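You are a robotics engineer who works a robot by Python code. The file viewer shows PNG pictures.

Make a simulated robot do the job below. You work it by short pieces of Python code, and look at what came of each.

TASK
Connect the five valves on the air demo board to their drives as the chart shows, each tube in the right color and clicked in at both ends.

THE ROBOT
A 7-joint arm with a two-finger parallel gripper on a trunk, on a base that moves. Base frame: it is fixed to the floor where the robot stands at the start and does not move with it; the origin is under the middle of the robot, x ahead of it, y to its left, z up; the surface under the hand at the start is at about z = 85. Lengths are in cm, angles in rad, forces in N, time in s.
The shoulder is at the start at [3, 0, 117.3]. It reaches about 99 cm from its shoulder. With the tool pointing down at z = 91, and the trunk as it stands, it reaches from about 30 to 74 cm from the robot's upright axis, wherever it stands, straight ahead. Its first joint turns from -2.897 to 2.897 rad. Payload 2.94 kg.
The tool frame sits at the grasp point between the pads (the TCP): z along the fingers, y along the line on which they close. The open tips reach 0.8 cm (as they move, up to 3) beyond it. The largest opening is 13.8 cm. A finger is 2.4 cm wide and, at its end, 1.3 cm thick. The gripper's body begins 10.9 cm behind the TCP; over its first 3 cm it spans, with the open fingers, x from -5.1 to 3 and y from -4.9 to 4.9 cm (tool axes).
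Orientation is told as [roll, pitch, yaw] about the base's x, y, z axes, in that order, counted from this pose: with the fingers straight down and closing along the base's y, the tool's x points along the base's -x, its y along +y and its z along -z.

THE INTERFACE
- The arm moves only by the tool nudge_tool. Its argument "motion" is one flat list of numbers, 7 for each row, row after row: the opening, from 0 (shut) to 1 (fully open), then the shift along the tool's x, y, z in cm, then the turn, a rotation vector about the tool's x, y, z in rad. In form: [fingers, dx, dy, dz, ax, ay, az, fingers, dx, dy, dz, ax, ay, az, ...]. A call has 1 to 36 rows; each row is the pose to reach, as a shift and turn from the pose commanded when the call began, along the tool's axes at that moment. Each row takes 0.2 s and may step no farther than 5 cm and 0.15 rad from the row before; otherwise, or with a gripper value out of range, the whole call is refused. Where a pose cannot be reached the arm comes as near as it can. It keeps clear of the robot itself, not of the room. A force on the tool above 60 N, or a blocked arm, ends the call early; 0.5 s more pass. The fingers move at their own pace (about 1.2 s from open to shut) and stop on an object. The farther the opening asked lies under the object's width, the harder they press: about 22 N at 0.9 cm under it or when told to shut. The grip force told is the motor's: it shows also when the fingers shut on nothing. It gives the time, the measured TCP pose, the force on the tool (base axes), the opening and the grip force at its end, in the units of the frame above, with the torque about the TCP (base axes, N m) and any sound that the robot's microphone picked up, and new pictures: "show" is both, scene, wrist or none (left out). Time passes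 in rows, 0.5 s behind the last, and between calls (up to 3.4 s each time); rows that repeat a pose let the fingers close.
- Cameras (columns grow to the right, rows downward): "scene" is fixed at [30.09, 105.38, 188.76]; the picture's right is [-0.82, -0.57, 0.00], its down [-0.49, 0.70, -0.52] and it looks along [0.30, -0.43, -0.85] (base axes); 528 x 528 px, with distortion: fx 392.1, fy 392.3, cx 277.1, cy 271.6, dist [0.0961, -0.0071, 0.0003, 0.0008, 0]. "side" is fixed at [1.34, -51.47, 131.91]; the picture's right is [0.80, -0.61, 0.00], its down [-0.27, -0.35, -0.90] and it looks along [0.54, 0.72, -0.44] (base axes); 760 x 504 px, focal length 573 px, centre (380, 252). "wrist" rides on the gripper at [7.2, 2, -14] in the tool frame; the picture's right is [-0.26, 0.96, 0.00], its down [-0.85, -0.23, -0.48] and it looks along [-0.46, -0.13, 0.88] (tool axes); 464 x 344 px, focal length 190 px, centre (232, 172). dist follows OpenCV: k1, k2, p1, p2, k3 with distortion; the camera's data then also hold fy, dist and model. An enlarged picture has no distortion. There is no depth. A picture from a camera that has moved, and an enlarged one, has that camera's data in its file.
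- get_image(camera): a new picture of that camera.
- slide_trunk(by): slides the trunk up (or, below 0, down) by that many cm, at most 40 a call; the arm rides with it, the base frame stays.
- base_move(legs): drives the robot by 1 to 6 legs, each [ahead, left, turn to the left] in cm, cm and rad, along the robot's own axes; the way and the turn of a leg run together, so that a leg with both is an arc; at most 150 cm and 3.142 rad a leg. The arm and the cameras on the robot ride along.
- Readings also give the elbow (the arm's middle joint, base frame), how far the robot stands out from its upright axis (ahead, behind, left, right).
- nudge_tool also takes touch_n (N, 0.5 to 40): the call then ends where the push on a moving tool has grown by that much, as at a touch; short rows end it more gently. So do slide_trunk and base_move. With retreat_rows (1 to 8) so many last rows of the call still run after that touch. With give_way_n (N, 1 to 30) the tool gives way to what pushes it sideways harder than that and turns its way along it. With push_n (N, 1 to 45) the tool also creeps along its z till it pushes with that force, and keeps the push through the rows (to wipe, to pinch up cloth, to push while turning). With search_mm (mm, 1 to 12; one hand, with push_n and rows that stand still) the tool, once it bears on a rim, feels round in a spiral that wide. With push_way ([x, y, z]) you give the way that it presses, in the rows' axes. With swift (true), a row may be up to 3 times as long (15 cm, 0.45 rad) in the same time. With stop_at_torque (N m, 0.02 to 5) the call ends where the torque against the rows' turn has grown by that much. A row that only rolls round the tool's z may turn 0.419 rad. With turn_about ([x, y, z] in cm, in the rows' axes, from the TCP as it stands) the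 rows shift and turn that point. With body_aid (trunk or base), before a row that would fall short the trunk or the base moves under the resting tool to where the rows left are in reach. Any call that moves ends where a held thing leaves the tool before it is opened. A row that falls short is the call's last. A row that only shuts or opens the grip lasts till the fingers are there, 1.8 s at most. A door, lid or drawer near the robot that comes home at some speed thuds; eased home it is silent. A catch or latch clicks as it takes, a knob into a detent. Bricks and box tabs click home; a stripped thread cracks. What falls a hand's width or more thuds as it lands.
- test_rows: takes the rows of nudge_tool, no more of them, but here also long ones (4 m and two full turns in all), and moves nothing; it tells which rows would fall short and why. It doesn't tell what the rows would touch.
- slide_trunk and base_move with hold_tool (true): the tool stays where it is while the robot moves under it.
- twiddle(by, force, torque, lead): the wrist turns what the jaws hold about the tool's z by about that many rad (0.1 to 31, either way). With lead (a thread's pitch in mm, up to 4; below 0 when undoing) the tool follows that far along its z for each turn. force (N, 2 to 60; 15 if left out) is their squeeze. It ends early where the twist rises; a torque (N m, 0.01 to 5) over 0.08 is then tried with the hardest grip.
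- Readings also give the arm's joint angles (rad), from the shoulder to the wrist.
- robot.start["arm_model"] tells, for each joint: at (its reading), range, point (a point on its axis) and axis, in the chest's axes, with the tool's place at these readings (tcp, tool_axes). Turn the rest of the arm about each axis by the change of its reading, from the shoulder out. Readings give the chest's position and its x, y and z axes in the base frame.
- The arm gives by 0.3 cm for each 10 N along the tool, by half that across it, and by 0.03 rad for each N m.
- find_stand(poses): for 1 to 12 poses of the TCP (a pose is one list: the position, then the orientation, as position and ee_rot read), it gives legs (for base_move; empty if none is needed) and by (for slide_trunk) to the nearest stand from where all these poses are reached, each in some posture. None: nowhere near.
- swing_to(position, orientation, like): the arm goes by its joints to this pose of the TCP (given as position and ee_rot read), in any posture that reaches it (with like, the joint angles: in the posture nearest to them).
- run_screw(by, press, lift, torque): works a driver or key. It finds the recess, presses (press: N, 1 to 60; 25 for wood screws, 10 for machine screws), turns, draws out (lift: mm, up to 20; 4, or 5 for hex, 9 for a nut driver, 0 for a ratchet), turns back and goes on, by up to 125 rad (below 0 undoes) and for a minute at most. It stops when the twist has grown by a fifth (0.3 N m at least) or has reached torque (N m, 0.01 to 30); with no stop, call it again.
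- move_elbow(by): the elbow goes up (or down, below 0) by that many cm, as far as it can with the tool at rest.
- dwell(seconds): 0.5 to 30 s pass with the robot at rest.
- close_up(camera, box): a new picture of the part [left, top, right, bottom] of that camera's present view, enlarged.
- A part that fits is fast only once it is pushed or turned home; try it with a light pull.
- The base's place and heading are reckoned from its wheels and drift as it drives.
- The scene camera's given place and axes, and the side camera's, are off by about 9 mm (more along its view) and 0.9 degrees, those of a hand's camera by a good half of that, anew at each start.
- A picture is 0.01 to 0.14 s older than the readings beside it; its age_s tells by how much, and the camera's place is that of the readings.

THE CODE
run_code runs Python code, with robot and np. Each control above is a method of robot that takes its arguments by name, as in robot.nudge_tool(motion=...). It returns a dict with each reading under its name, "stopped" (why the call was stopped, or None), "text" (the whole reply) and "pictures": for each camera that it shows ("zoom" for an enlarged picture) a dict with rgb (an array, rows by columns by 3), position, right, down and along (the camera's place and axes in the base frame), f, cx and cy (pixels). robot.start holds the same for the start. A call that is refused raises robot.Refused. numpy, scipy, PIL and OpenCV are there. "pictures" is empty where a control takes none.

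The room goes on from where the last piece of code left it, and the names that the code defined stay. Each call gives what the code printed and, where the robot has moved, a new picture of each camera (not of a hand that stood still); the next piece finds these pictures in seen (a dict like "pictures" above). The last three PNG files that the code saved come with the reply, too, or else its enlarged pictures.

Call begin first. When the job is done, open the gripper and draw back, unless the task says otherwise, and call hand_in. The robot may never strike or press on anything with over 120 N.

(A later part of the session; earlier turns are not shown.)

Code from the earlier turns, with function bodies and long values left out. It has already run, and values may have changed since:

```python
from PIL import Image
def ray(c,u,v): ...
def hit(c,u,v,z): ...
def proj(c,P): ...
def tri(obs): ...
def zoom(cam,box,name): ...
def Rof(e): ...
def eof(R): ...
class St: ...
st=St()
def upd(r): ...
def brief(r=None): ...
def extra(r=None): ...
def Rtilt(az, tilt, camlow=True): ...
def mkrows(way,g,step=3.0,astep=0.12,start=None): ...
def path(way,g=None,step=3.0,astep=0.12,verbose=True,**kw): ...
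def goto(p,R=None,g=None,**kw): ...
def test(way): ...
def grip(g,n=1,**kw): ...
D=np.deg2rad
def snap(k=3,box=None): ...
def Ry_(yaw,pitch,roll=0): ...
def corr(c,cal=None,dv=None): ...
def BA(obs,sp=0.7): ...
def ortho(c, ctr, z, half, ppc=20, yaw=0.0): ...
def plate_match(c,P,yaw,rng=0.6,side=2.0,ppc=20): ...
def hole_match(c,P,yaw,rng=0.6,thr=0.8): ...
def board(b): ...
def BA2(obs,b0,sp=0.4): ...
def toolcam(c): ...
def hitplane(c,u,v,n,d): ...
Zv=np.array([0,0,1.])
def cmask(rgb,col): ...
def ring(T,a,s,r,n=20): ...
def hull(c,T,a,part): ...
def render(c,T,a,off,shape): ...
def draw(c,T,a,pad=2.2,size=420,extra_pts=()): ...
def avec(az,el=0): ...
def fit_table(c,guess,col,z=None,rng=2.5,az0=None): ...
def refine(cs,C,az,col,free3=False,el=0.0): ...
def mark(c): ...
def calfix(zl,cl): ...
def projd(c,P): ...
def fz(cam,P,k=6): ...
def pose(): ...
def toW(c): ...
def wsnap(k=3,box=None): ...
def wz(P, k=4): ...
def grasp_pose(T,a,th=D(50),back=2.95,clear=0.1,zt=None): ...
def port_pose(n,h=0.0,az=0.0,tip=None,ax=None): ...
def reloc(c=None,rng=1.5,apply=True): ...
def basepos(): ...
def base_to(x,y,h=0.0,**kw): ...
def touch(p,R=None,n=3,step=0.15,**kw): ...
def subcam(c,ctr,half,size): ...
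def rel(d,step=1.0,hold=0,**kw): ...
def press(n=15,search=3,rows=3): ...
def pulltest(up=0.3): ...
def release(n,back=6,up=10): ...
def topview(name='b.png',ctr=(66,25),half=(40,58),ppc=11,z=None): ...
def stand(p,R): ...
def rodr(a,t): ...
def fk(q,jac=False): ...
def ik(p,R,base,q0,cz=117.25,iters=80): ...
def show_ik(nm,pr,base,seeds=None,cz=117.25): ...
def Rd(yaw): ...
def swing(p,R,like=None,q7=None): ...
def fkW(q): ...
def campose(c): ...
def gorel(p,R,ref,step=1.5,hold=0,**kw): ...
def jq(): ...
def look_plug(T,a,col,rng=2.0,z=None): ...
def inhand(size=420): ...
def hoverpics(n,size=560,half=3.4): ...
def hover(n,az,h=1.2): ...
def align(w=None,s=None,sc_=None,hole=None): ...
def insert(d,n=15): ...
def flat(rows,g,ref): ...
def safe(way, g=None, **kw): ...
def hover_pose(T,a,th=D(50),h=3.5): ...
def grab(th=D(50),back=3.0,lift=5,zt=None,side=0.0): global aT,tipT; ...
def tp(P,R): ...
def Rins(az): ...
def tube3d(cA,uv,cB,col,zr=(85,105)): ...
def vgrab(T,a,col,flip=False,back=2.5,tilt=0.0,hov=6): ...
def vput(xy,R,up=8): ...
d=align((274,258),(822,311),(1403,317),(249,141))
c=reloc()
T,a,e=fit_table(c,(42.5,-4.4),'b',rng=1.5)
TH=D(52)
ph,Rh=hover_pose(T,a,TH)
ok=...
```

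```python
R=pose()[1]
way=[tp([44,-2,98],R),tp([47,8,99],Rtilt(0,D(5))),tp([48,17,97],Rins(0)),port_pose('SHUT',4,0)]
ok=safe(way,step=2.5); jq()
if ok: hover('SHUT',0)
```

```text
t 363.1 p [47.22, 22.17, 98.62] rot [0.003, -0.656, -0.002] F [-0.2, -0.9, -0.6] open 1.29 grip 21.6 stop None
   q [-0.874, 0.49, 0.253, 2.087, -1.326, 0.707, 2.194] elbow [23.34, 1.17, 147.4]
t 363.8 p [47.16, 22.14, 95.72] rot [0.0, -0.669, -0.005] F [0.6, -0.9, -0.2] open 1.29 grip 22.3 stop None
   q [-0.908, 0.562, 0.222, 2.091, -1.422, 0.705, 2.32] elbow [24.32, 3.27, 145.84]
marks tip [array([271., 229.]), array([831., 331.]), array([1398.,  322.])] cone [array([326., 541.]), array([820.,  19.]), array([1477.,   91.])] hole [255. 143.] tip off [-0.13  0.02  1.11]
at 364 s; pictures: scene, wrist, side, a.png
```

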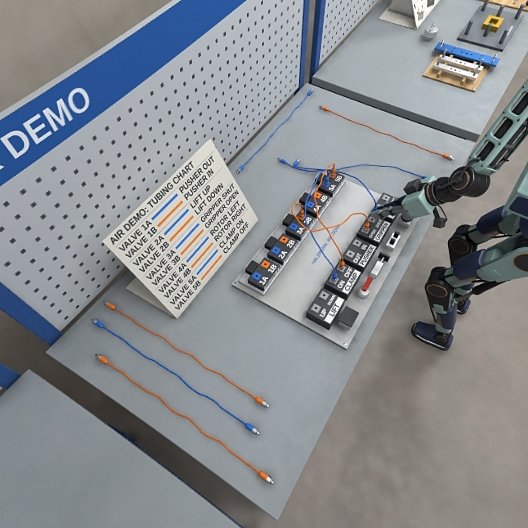

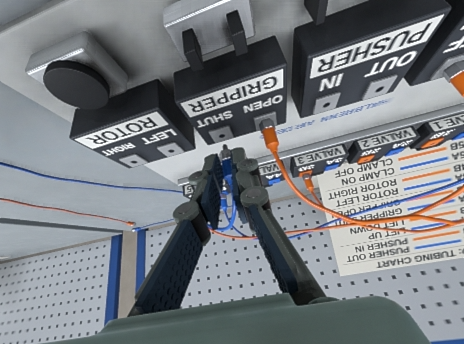

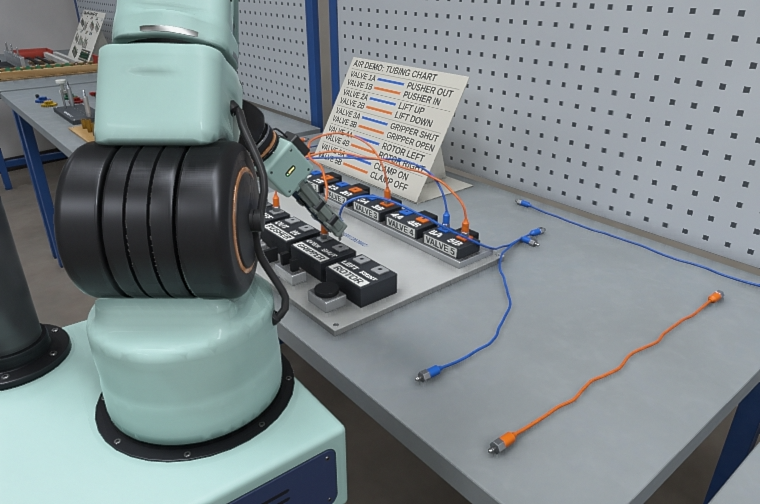

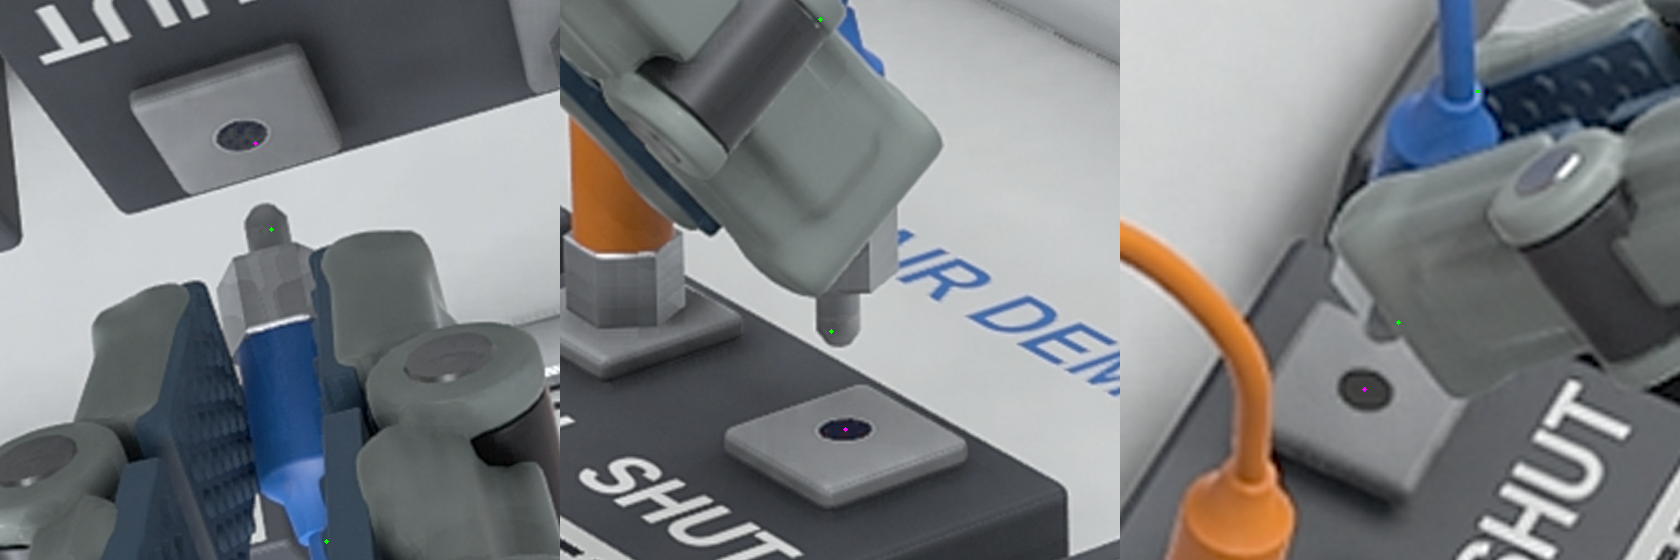

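```python
d=align((267,223),(838,326),(1386,322),(242,136))
if insert(d):
    release('SHUT',back=5,up=12); jq()
    safe([(np.array([52,5,116]),Rtilt(0,D(15))),(np.array([62,-15,116]),Rd(0))])
    topview(ctr=(66,15),half=(38,45),ppc=14); Image.fromarray(fz('side',np.array([78,10,88.]),4)['rgb']).save('a.png')
```

```text
cam shift [0.09 0.13 0.1 ] tip centre - port [-0.    0.11  1.34] vs prior [ 0.05 -0.05 -0.11]
t 368.8 p [47.06, 22.09, 93.63] rot [0.003, -0.705, -0.023] F [-0.9, -0.9, 0.5] open 1.29 grip 21.5 stop stopped in row 3: it sank and bears again, or is held from two sides; the commanded pose is now the measured one
   > mean force: [-0.81, 0.02, 6.97]
   > joints allow a turn about the tool's z of: [0.524, -5.411]
   > the tool went since the first touch: [0.02, 0.02, -0.77]
   > heard: snap
   > stops so far: 1
   > stopped in row 3: it sank and bears again, or is held from two sides; the commanded pose is now the measured one
moved [-0.06  0.04 -1.23]
pull: start [-1.6, -1.24, 0.45] Fz [-0.8, -2.5, -6.4] rise 0.02
   > mean force: [0.07, -1.65, -6.41]
   > joints allow a turn about the tool's z of: [0.524, -5.411]
   > stops so far: 1
t 376.7 p [43.92, 22.08, 110.02] rot [0.011, -0.706, -0.027] F [0.3, 0.0, 0.2] open 2.37 grip 0.0 stop None
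   q [-0.895, 0.241, 0.326, 2.072, -1.049, 0.876, 1.946] elbow [17.97, -5.06, 151.06]
t 380.5 p [62.1, -14.41, 116.18] rot [-0.004, 0.0, -0.004] F [-0.5, -0.2, 0.7] open 2.37 grip 0.0 stop None
at 380 s; pictures: scene, wrist, side, b.png, a.png
```

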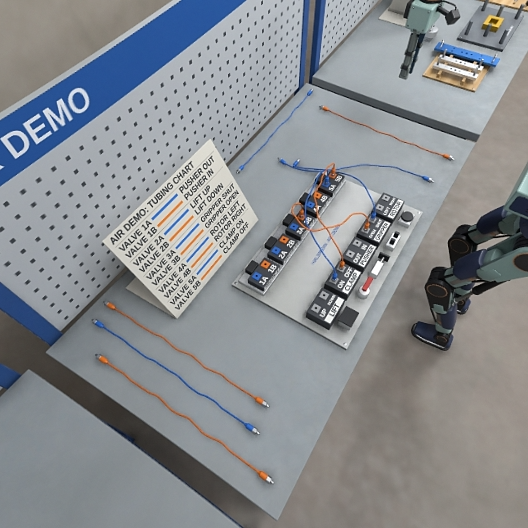

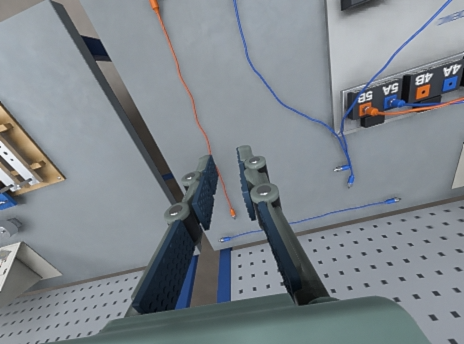

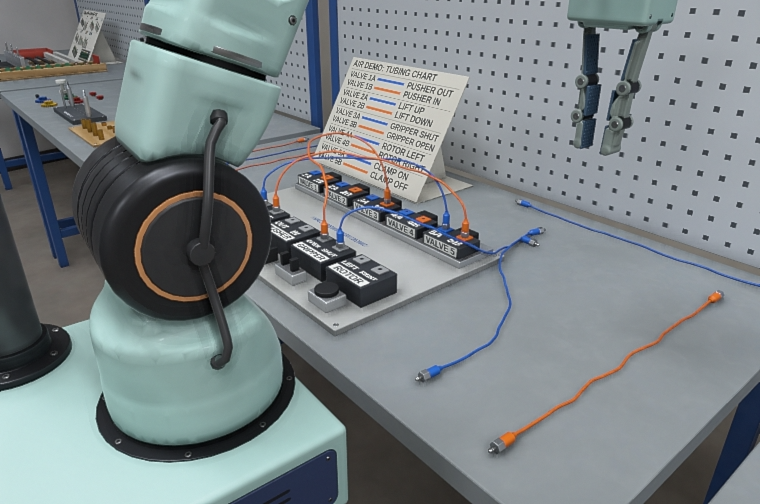

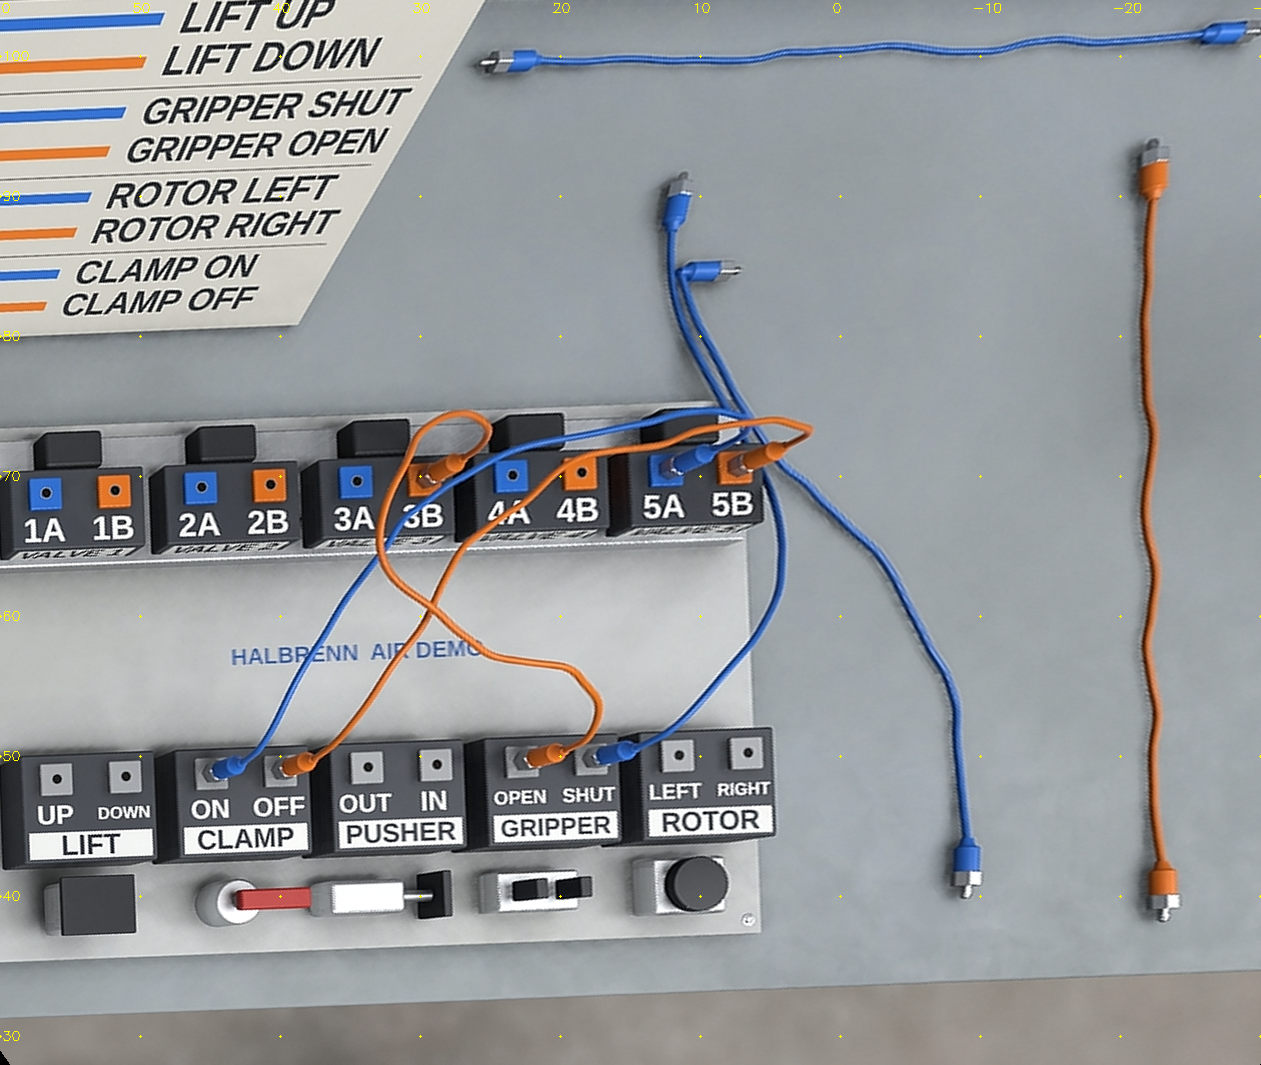

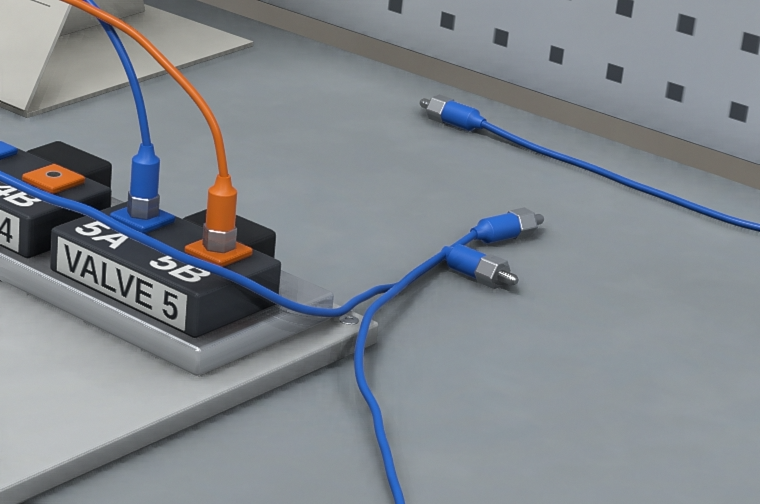

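```python
safe([(np.array([60,5,118]),Rtilt(D(180),D(12),False))])
base_to(17,2,0,hold_tool=True)
c=reloc()
T,a,e=fit_table(fz('side',np.array([89,11.6,85.7])),(89,11.6),'b',rng=1.2); print(T,a,e)
ok=safe([(np.array([80,2,114]),Rtilt(D(-12),D(10))),(np.array([88,10,104]),Rtilt(D(-12),D(10)))]) and vgrab(T,a,'b',tilt=D(10))
if ok:
    R=pose()[1]
    safe([(pose()[0]+np.array([-1,0,5]),R),(np.array([85,3,st.z0+5]),Rtilt(D(-45),D(10))),(np.array([80,-4,st.z0+3]),Rtilt(D(-85),D(10)))],step=2)
    vput((80,-4),Rtilt(D(-85),D(10)))
    T,a,e=fit_table(fz('side',np.array([80,-4.5,85.7])),(80,-4.5),'b',rng=2); print(T,a,e); look_plug(T,a,'b')
```

```text
t 382.3 p [60.35, 5.33, 117.89] rot [-0.002, 0.206, -0.005] F [-0.1, 0.2, -0.3] open 2.37 grip 0.2 stop None
base [16.79  1.51 -0.01] None
   > stops so far: 1
reloc 8 shift [0.06 0.59] yaw 0.0023 res 0.015
[91.69 11.48 85.66] [ 0.99 -0.13  0.  ] 0.013800491357466107
t 390.3 p [87.96, 9.63, 103.9] rot [-0.002, -0.173, -0.215] F [0.2, 0.6, -0.2] open 2.37 grip 0.1 stop None
t 391.7 p [88.06, 12.25, 90.96] rot [-0.002, -0.172, -0.147] F [-0.2, 0.9, -0.2] open 2.58 grip 0.0 stop None
plug [91.64 11.23 85.66] az -12.1 fit 0.0088
tip z 85.45 True
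t 395.5 p [89.09, 11.56, 88.18] rot [0.002, -0.178, -0.212] F [0.5, 0.3, 1.7] open 1.44 grip 21.8 stop None
t 399.8 p [80.26, -4.35, 91.19] rot [0.008, -0.17, -1.495] F [-0.1, -0.5, 0.3] open 1.42 grip 22.2 stop None
t 400.7 p [79.99, -4.16, 88.76] rot [-0.004, -0.176, -1.484] F [-0.7, 0.4, -0.2] open 1.42 grip 22.0 stop None
t 404.3 p [79.92, -4.24, 96.23] rot [-0.004, -0.176, -1.484] F [-0.3, 0.9, 0.6] open 2.63 grip 0.1 stop None
[81.36 -7.35 85.66] [ 0.36 -0.93  0.  ] 0.016095107188435587
plug [81.24 -7.28 85.66] az -68.6 fit 0.0142
at 404 s; pictures: scene, wrist, side, a.png
```

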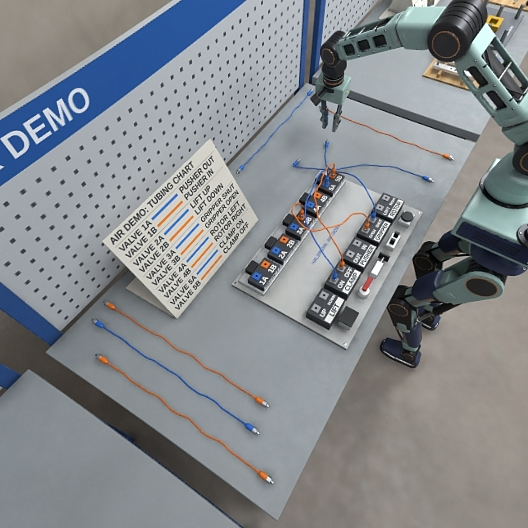

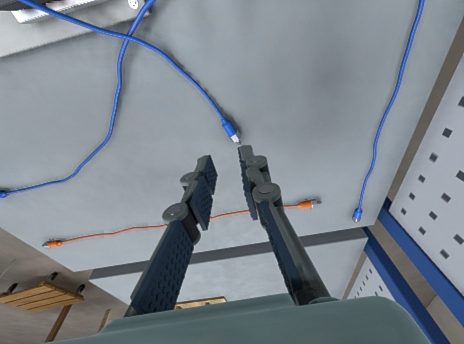

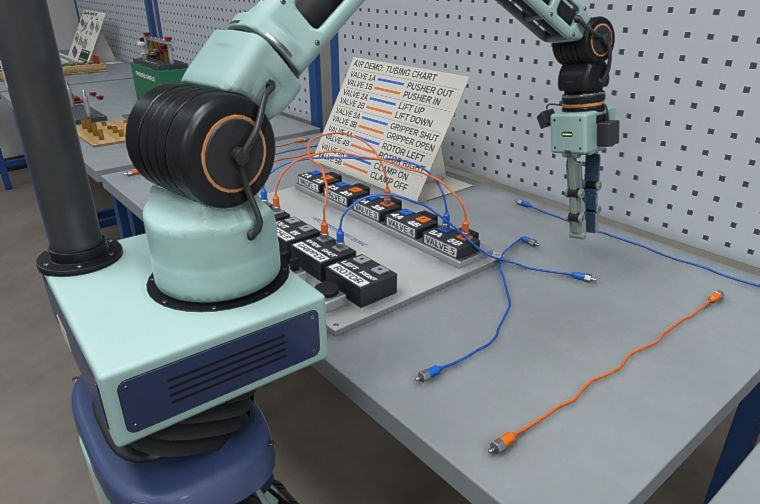

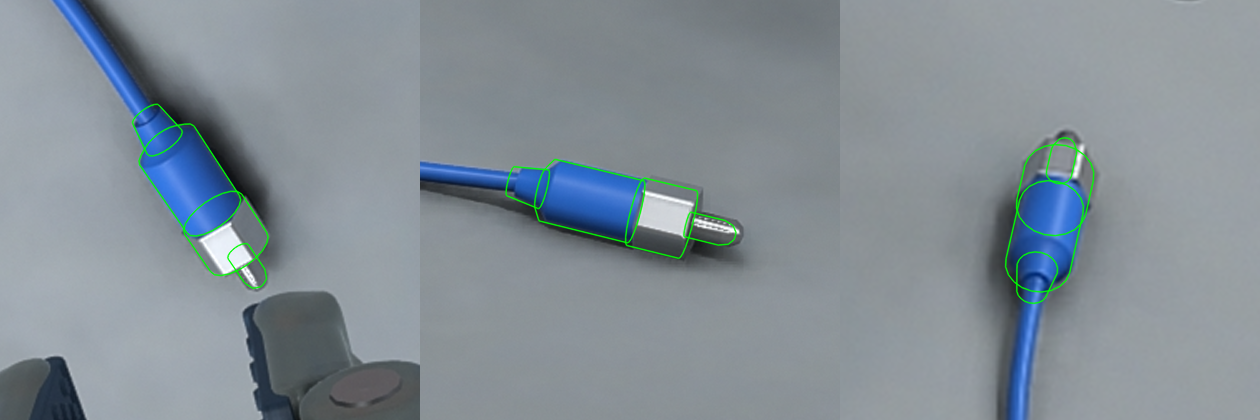

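```python
T,a=st.T,st.a; TH=D(47); aT=np.array([np.cos(TH),0,np.sin(TH)])
ph,Rh=hover_pose(T,a,TH)
for b in ((19,14,0),(19,22,0)):
    show_ik('pick',(ph,Rh),b)
    for az in (150,158): show_ik('3A %d'%az,port_pose('3A',0,D(az)),b); 
    show_ik('3A up',port_pose('3A',9,D(150)),b)
ok=safe([(np.array([80,-6,106]),Rd(-80)),(np.array([80,-6,106]),Rd(10)),(np.array([80,-5,104]),Rd(111)),(ph+7*Zv,Rh),(ph,Rh)],g=0.18); jq()
if ok:
    look_plug(T,a,'b')
    if st.fit<0.03: ok=grab(TH)
```

```text
pick (19, 14, 0) err 0.0 margin 0.79 [-0.56  1.01 -0.7   1.77 -0.64  0.39 -1.17] elbow [ 50.13  29.03 134.3 ]
3A 150 (19, 14, 0) err 0.0 margin 0.44 [ 0.16  1.27  0.84  1.02 -0.22  1.56 -2.16] elbow [ 57.02  10.86 125.74]
3A 158 (19, 14, 0) err 0.0 margin 0.32 [ 0.08  1.32  0.83  0.88 -0.27  1.69 -2.26] elbow [ 57.51  13.83 124.11]
3A up (19, 14, 0) err 0.0 margin 0.33 [ 0.16  1.13  0.85  1.   -0.13  1.68 -2.12] elbow [ 55.52  11.18 130.54]
pick (19, 22, 0) err 0.0 margin 0.81 [-0.43  1.03 -0.75  1.76 -0.63  0.26 -1.27] elbow [ 52.3   33.23 133.49]
3A 150 (19, 22, 0) err 0.0 margin 0.41 [ 0.33  1.27  0.9   1.09 -0.31  1.6  -2.22] elbow [ 55.95  13.16 126.05]
3A 158 (19, 22, 0) err 0.0 margin 0.30 [ 0.25  1.3   0.89  0.99 -0.36  1.7  -2.31] elbow [ 56.79  15.81 124.93]
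3A up (19, 22, 0) err 0.0 margin 0.29 [ 0.33  1.12  0.9   1.08 -0.21  1.71 -2.19] elbow [ 54.4   13.8  131.07]
t 415.6 p [79.19, -2.99, 91.35] rot [0.004, 0.823, 1.945] F [0.1, 0.7, 0.2] open 2.47 grip 0.2 stop None
   q [-0.33, 0.915, -0.084, 1.62, -1.089, 0.88, -0.826] elbow [49.5, 11.28, 136.65]
plug [81.4  -7.37 85.66] az -68.4 fit 0.0156
second look [81.37 -7.44 85.66] fit 0.0113 to go [ 0.05 -0.32 -1.48]
touch corner z 85.19
opening 1.3 F [0.25, -0.08, 0.14]
t 421.9 p [80.02, -3.98, 92.79] rot [0.002, 0.82, 1.942] F [0.2, -0.9, 0.5] open 1.3 grip 21.8 stop None
at 422 s; pictures: scene, wrist, side, a.png
```

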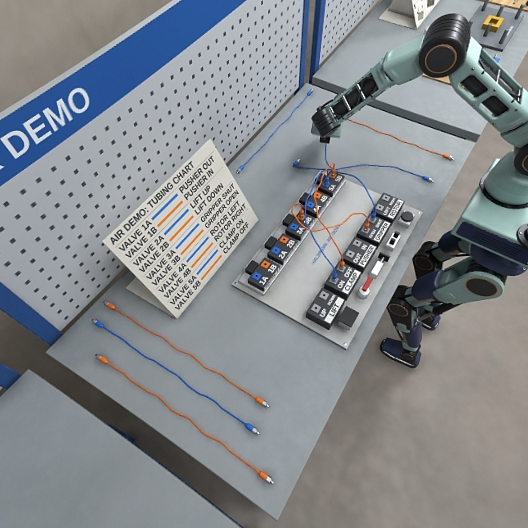

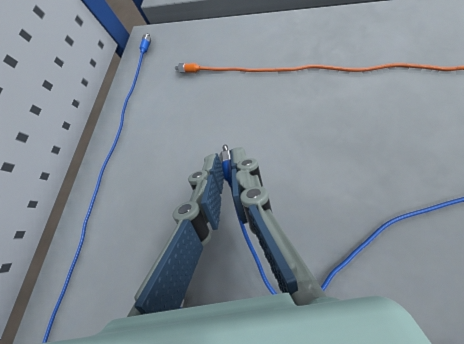

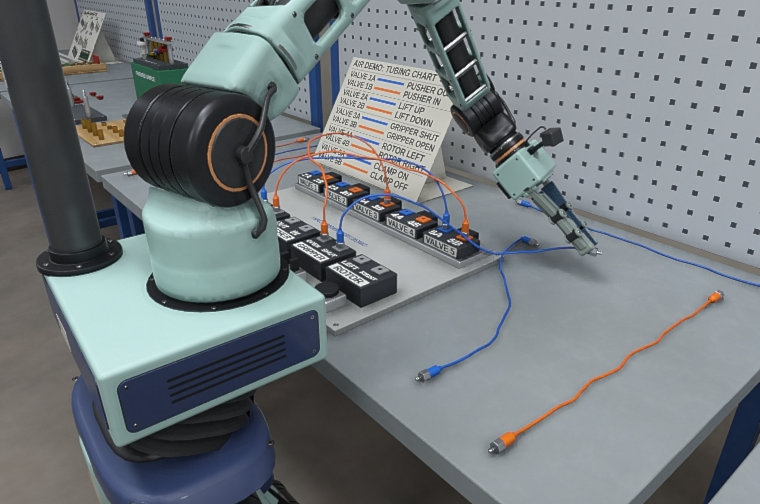

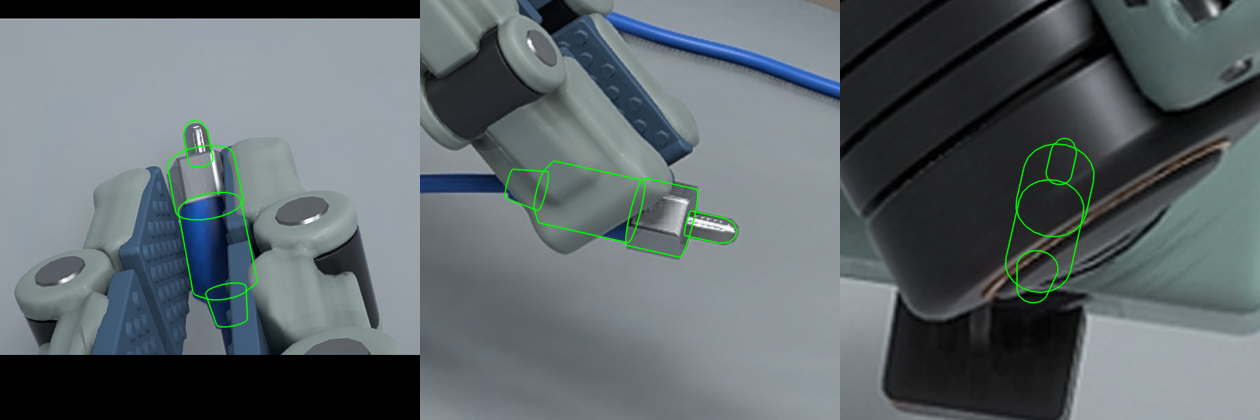

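```python
R=pose()[1]
ok=safe([tp([80,-5,98],R),tp([75,2,108],Rd(112)),tp([68,12,116],Rd(115))],step=2.5)
if ok:
    base_to(19,16,0,hold_tool=True); c=reloc(); jq()
    ok=safe([tp([66,24,118],Rtilt(D(125),D(10))),tp([70,39,114],Rtilt(D(140),D(25))),tp([73,39,103],Rins(152))],step=2.5); jq()
    Image.fromarray(fz('scene',np.array([62,32,100.]),3)['rgb']).save('b.png')
```

```text
t 426.8 p [67.66, 13.02, 120.3] rot [-0.003, 0.003, 2.004] F [0.4, -0.5, -0.1] open 1.3 grip 21.7 stop None
base [18.98 15.27 -0.  ] None
   > stops so far: 1
reloc 5 shift [-0.05  0.29] yaw 0.0037 res 0.019
   q [0.316, 0.202, 0.304, 1.597, -0.063, 1.346, -2.009] elbow [32.7, 12.95, 152.15]
t 435.9 p [75.14, 37.48, 106.93] rot [-0.013, -0.747, 2.65] F [0.8, -0.6, -0.3] open 1.3 grip 21.6 stop None
   q [-0.082, 1.246, 0.527, 0.44, 0.073, 2.009, -2.236] elbow [57.17, 19.81, 126.24]
at 436 s; pictures: scene, wrist, side, b.png
```

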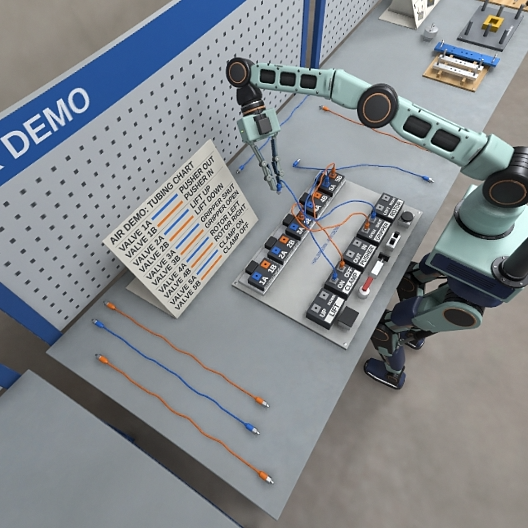

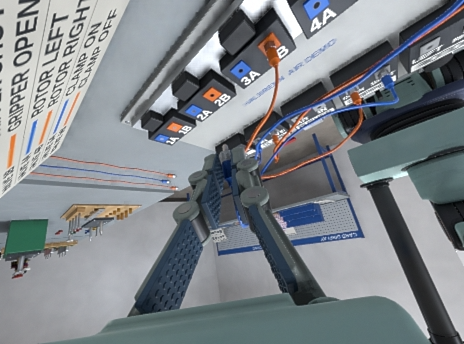

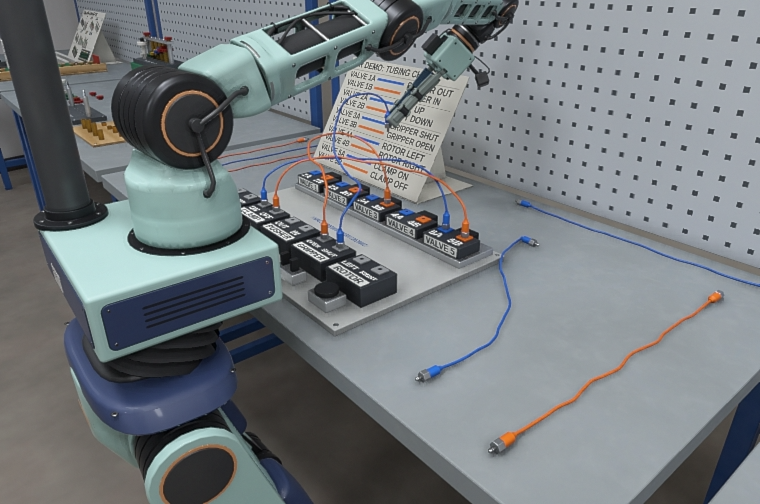

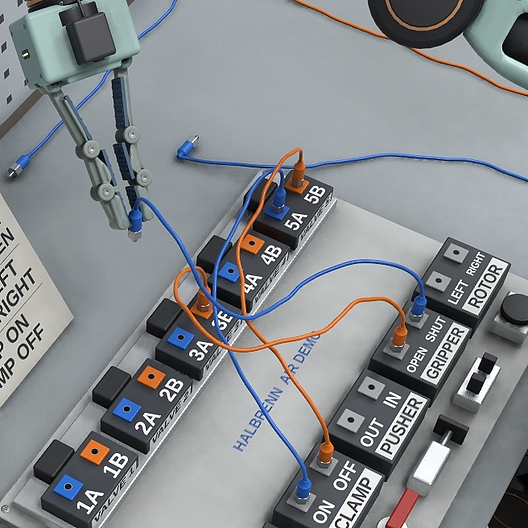

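```python
ok=safe([tp([71,38.5,95],Rins(152)),port_pose('3A',2.5,D(152))],step=2)
if ok: hover('3A',D(152))
```

```text
t 438.3 p [69.99, 36.3, 96.75] rot [-0.002, -0.746, 2.646] F [0.5, 0.5, -0.5] open 1.3 grip 21.4 stop None
t 439.0 p [69.89, 36.2, 95.62] rot [0.0, -0.755, 2.642] F [-0.1, -0.1, -0.3] open 1.3 grip 22.2 stop None
   q [0.077, 1.155, 0.571, 1.031, 0.01, 1.59, -2.32] elbow [56.56, 14.43, 128.61]
marks tip [array([280., 253.]), array([826., 316.]), array([1408.,  312.])] cone [array([341., 571.]), array([826., -10.]), array([1422.,   91.])] hole [252. 137.] tip off [-0.17  0.05  1.31]
at 439 s; pictures: scene, wrist, side, a.png
```

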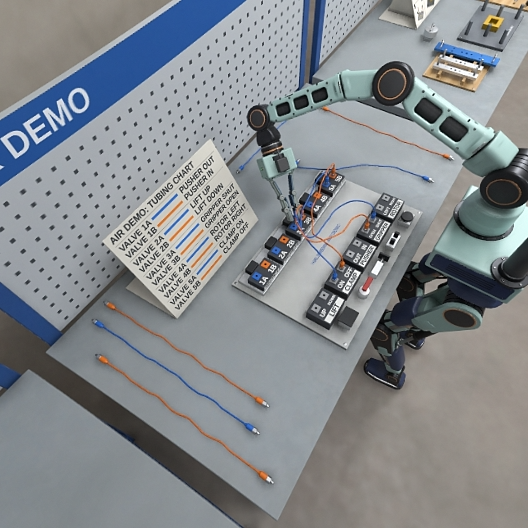

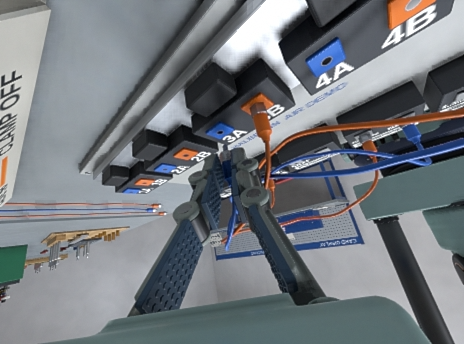

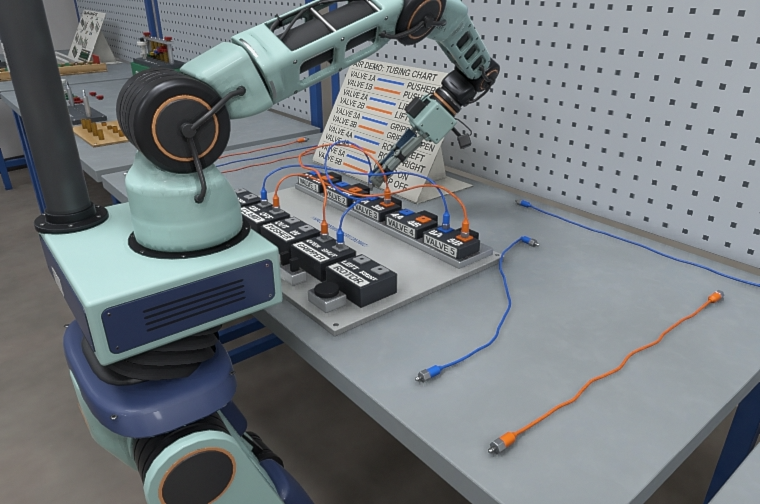

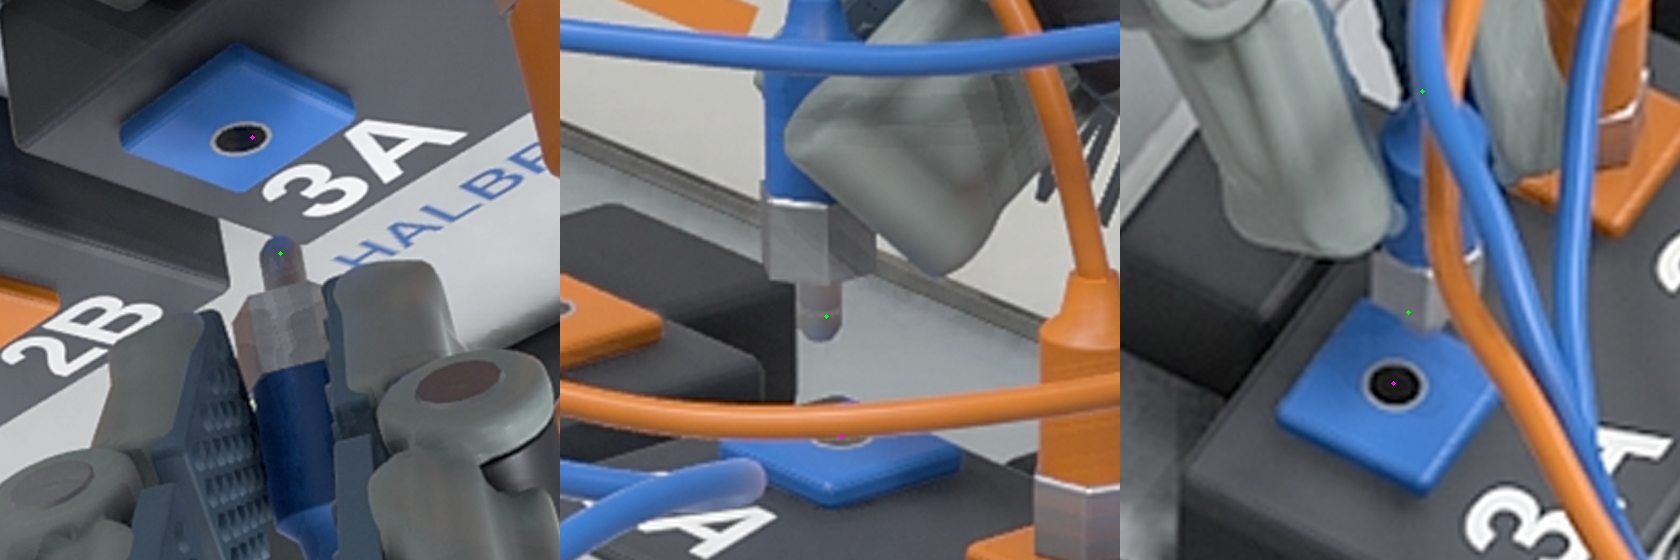

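```python
d=align((282,256),(820,321),(1422,318),(239,139))
if insert(d):
    release('3A',back=5,up=3); jq()
    safe([(np.array([76,28,110]),Rtilt(D(135),D(15))),(np.array([76,10,116]),Rd(80))])
    topview(ctr=(66,15),half=(38,45),ppc=14); Image.fromarray(fz('side',np.array([60,27,96.]),2.6)['rgb']).save('a.png')
```

```text
cam shift [-0.1  -0.13  0.  ] tip centre - port [-0.34 -0.03  1.56] vs prior [-0.07  0.05 -0.01]
t 444.6 p [70.26, 36.14, 93.26] rot [0.001, -0.825, 2.656] F [-2.1, -1.4, -0.5] open 1.3 grip 21.8 stop stopped in row 3: it sank and bears again, or is held from two sides; the commanded pose is now the measured one
   > mean force: [0.7, -0.41, 7.24]
   > joints allow a turn about the tool's z of: [5.76, -0.873]
   > the tool went since the first touch: [0.08, -0.01, -0.78]
   > heard: snap
   > stops so far: 1
   > stopped in row 3: it sank and bears again, or is held from two sides; the commanded pose is now the measured one
moved [ 0.09 -0.03 -1.38]
pull: start [-2.22, -1.18, -0.49] Fz [-0.4, -2.1, -3.7] rise 0.00
   > mean force: [-2.81, -0.13, -3.66]
   > joints allow a turn about the tool's z of: [5.76, -0.873]
   > stops so far: 1
t 451.4 p [73.47, 34.53, 100.07] rot [-0.002, -0.82, 2.656] F [0.3, -0.7, 0.2] open 2.34 grip 0.0 stop None
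   q [0.026, 1.274, 0.579, 0.644, 0.021, 1.901, -2.313] elbow [57.52, 16.43, 124.52]
t 455.3 p [76.06, 9.49, 115.93] rot [0.0, -0.004, 1.391] F [0.0, -1.0, -0.4] open 2.34 grip 0.1 stop None
at 455 s; pictures: scene, wrist, side, b.png, a.png
```

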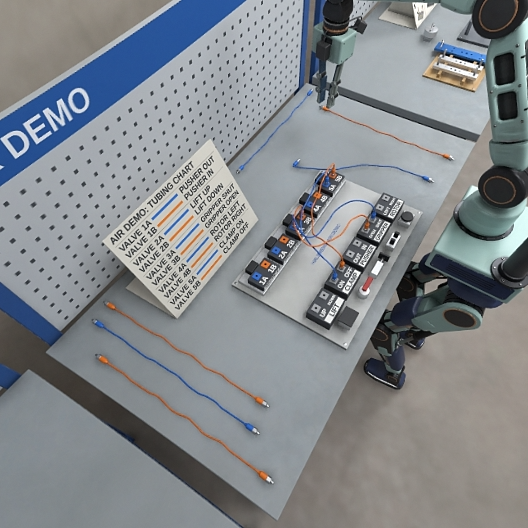

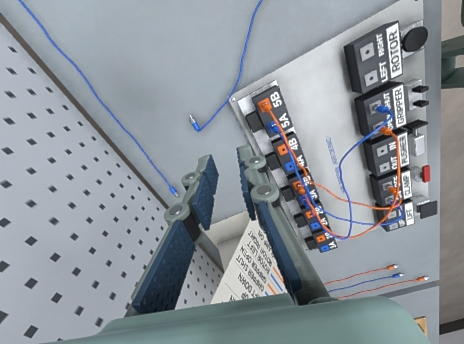

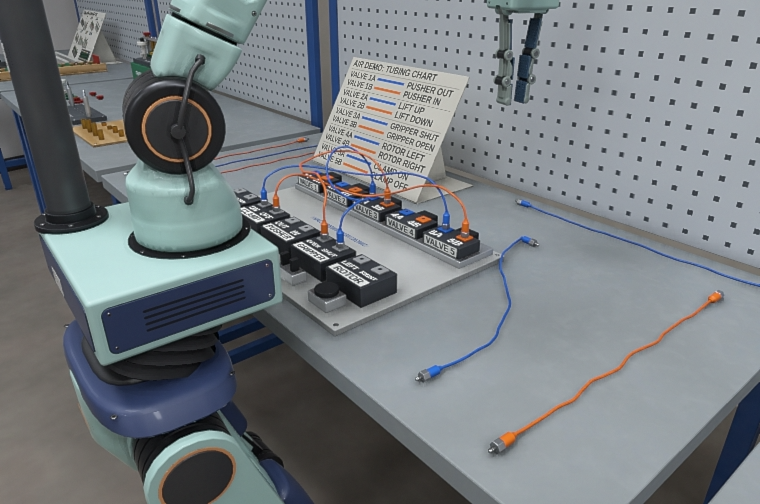

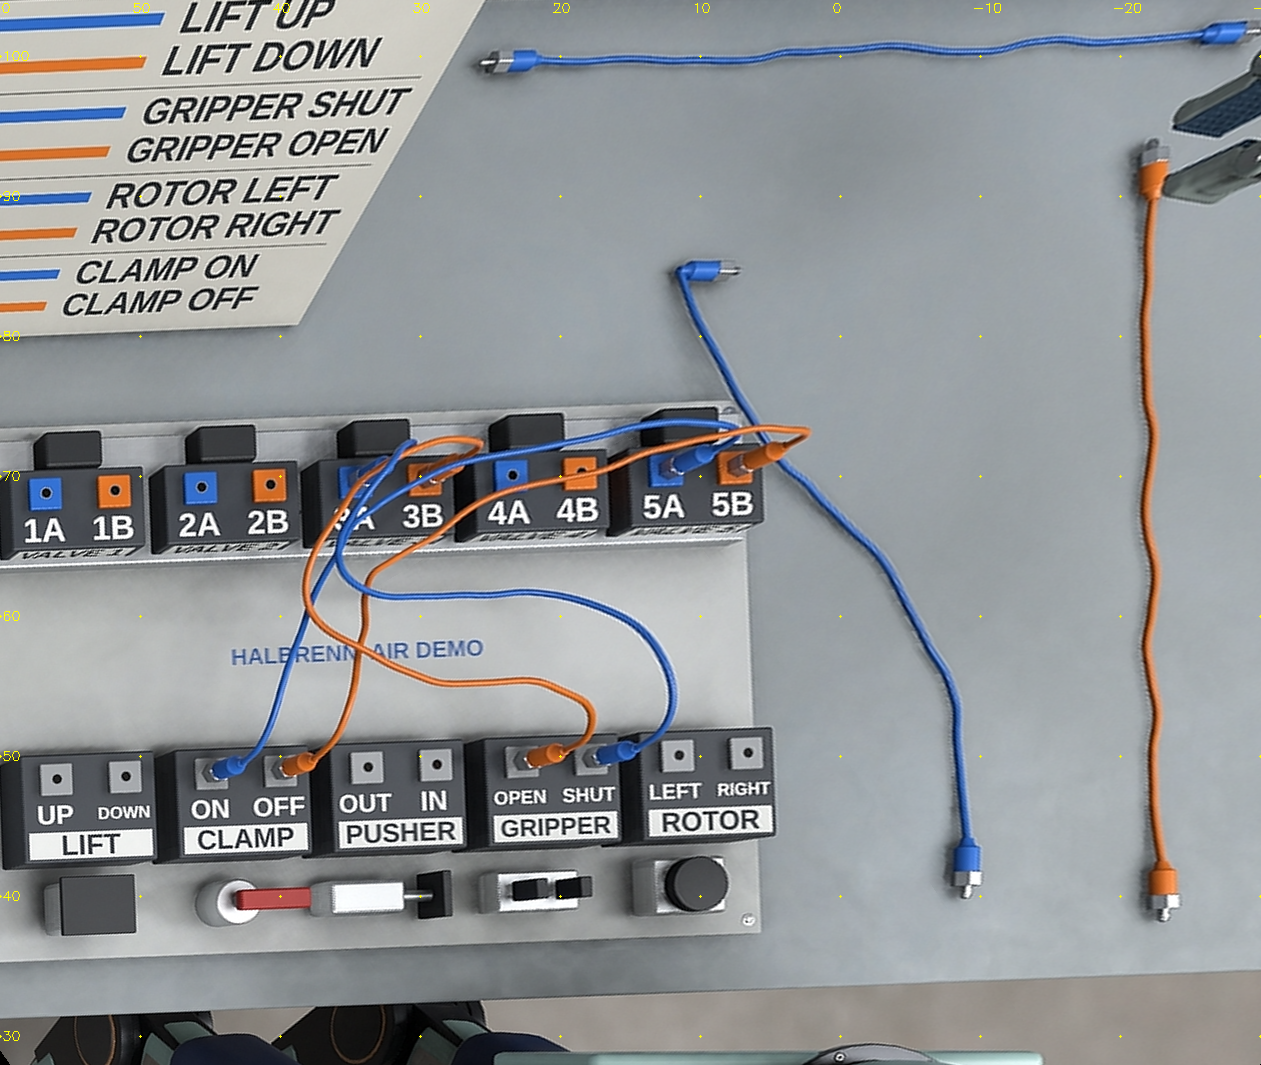

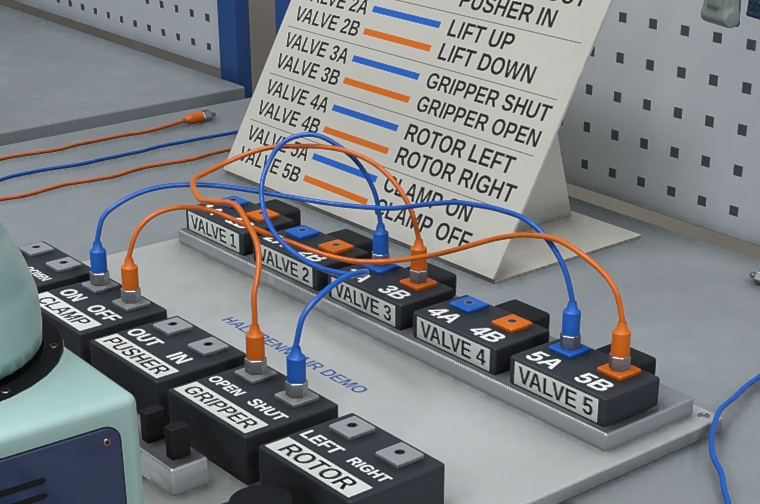

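```python
T,a,e=fit_table(fz('side',np.array([84.7,10,85.7])),(84.7,10),'b',rng=1.5); print(T,a,e)
TH=D(50); aT=np.array([np.cos(TH),0,np.sin(TH)]); ph,Rh=hover_pose(T,a,TH)
show_ik('pick',(ph,Rh),basepos()); show_ik('4A',port_pose('4A',0,D(150)),basepos())
ok=safe([(np.array([83,10,108]),Rd(88)),(ph+7*Zv,Rh),(ph,Rh)],g=0.18); jq()
if ok: look_plug(T,a,'b')
```

```text
[85.64 12.67 85.66] [0.43 0.9  0.  ] 0.10910277260975308
pick (np.float64(18.98947505611741), np.float64(15.433338955750324), np.float64(0.0036164961022805264)) err 0.0 margin 0.97 [0.54 1.06 0.11 1.35 0.95 1.04 0.91] elbow [ 50.56  -1.09 132.04]
4A (np.float64(18.98947505611741), np.float64(15.433338955750324), np.float64(0.0036164961022805264)) err 0.0 margin 0.43 [ 0.42  1.24  0.93  1.16 -0.38  1.58 -2.23] elbow [ 54.8    3.89 127.16]
TEST at [83.79  7.64 98.16] : would fall short: row 6, 7 (row 6: joint 7 at its end (1 is at the shoulder); short by 1.3 cm and 0.349 rad; another posture of the arm reaches the last pose; with body_aid the robot looks for a place from which the rows are in reach)
t 456.6 p [83.02, 9.25, 108.14] rot [0.003, 0.006, 1.523] F [0.1, 0.7, -0.2] open 2.43 grip 0.0 stop None
   q [0.215, 0.737, 0.225, 1.119, -0.164, 1.306, -1.529] elbow [48.42, 10.15, 141.42]
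at 457 s; pictures: scene, wrist, side, 834_zoom.png
```

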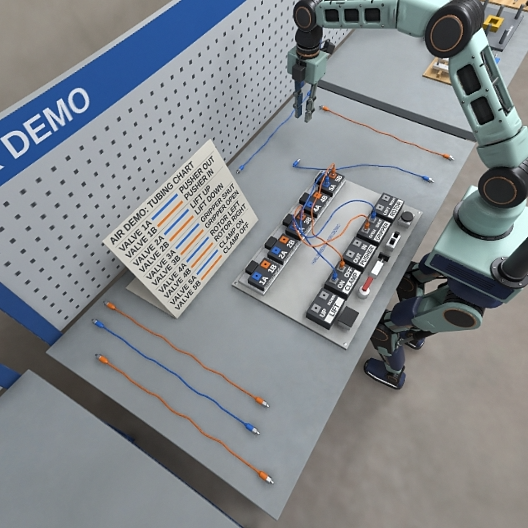

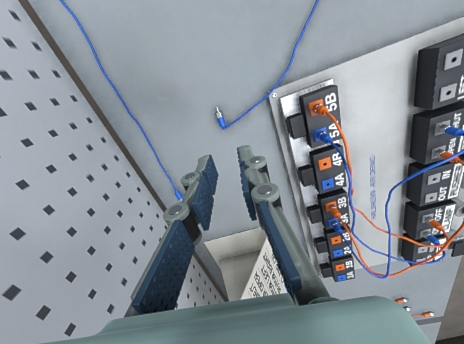

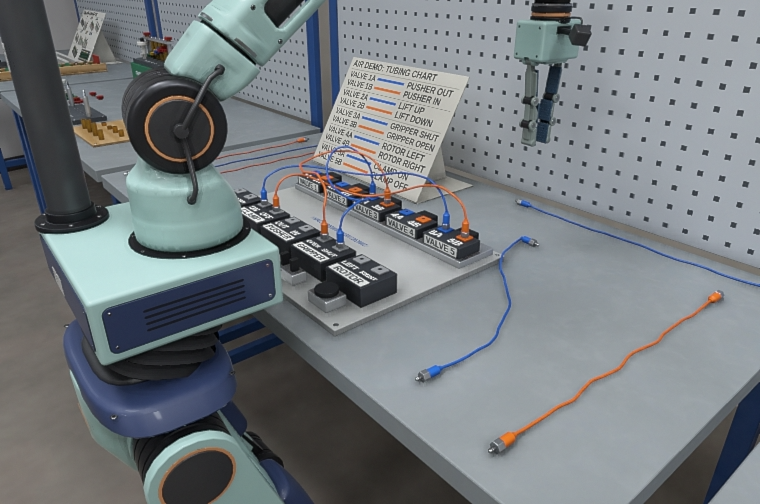

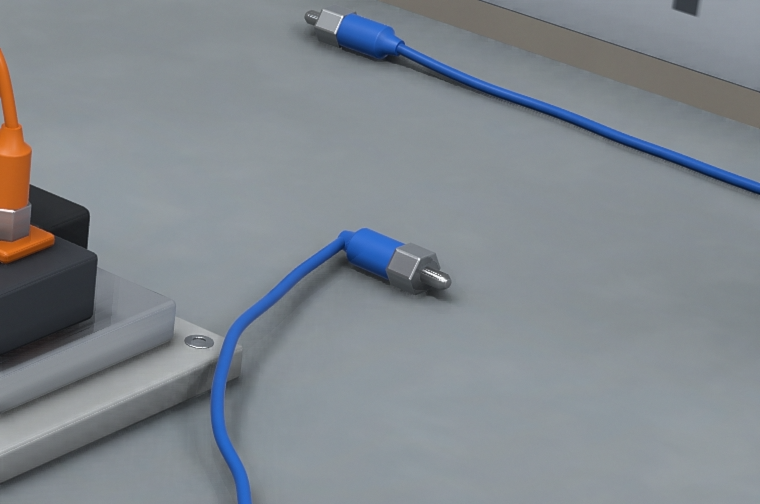

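```python
look_plug(np.array([84.7,7.3,85.66]),avec(D(-90)),'b',rng=1.2)
T,a=st.T,st.a; ph,Rh=hover_pose(T,a,TH)
if st.fit<0.06:
    ok=safe([(ph+7*Zv,Rh),(ph,Rh)],g=0.18); jq()
    if ok: look_plug(T,a,'b',rng=1.0)
```

```text
plug [84.79  7.37 85.66] az -88.4 fit 0.0483
t 459.7 p [84.33, 12.06, 91.18] rot [0.003, 0.874, 1.588] F [0.0, -0.3, 0.1] open 2.43 grip 0.1 stop None
   q [-0.344, 1.18, -0.124, 1.059, -0.756, 1.286, -0.942] elbow [54.96, 26.55, 127.45]
plug [84.71  7.5  85.66] az -89.1 fit 0.0302
at 460 s; pictures: scene, wrist, side, a.png
```

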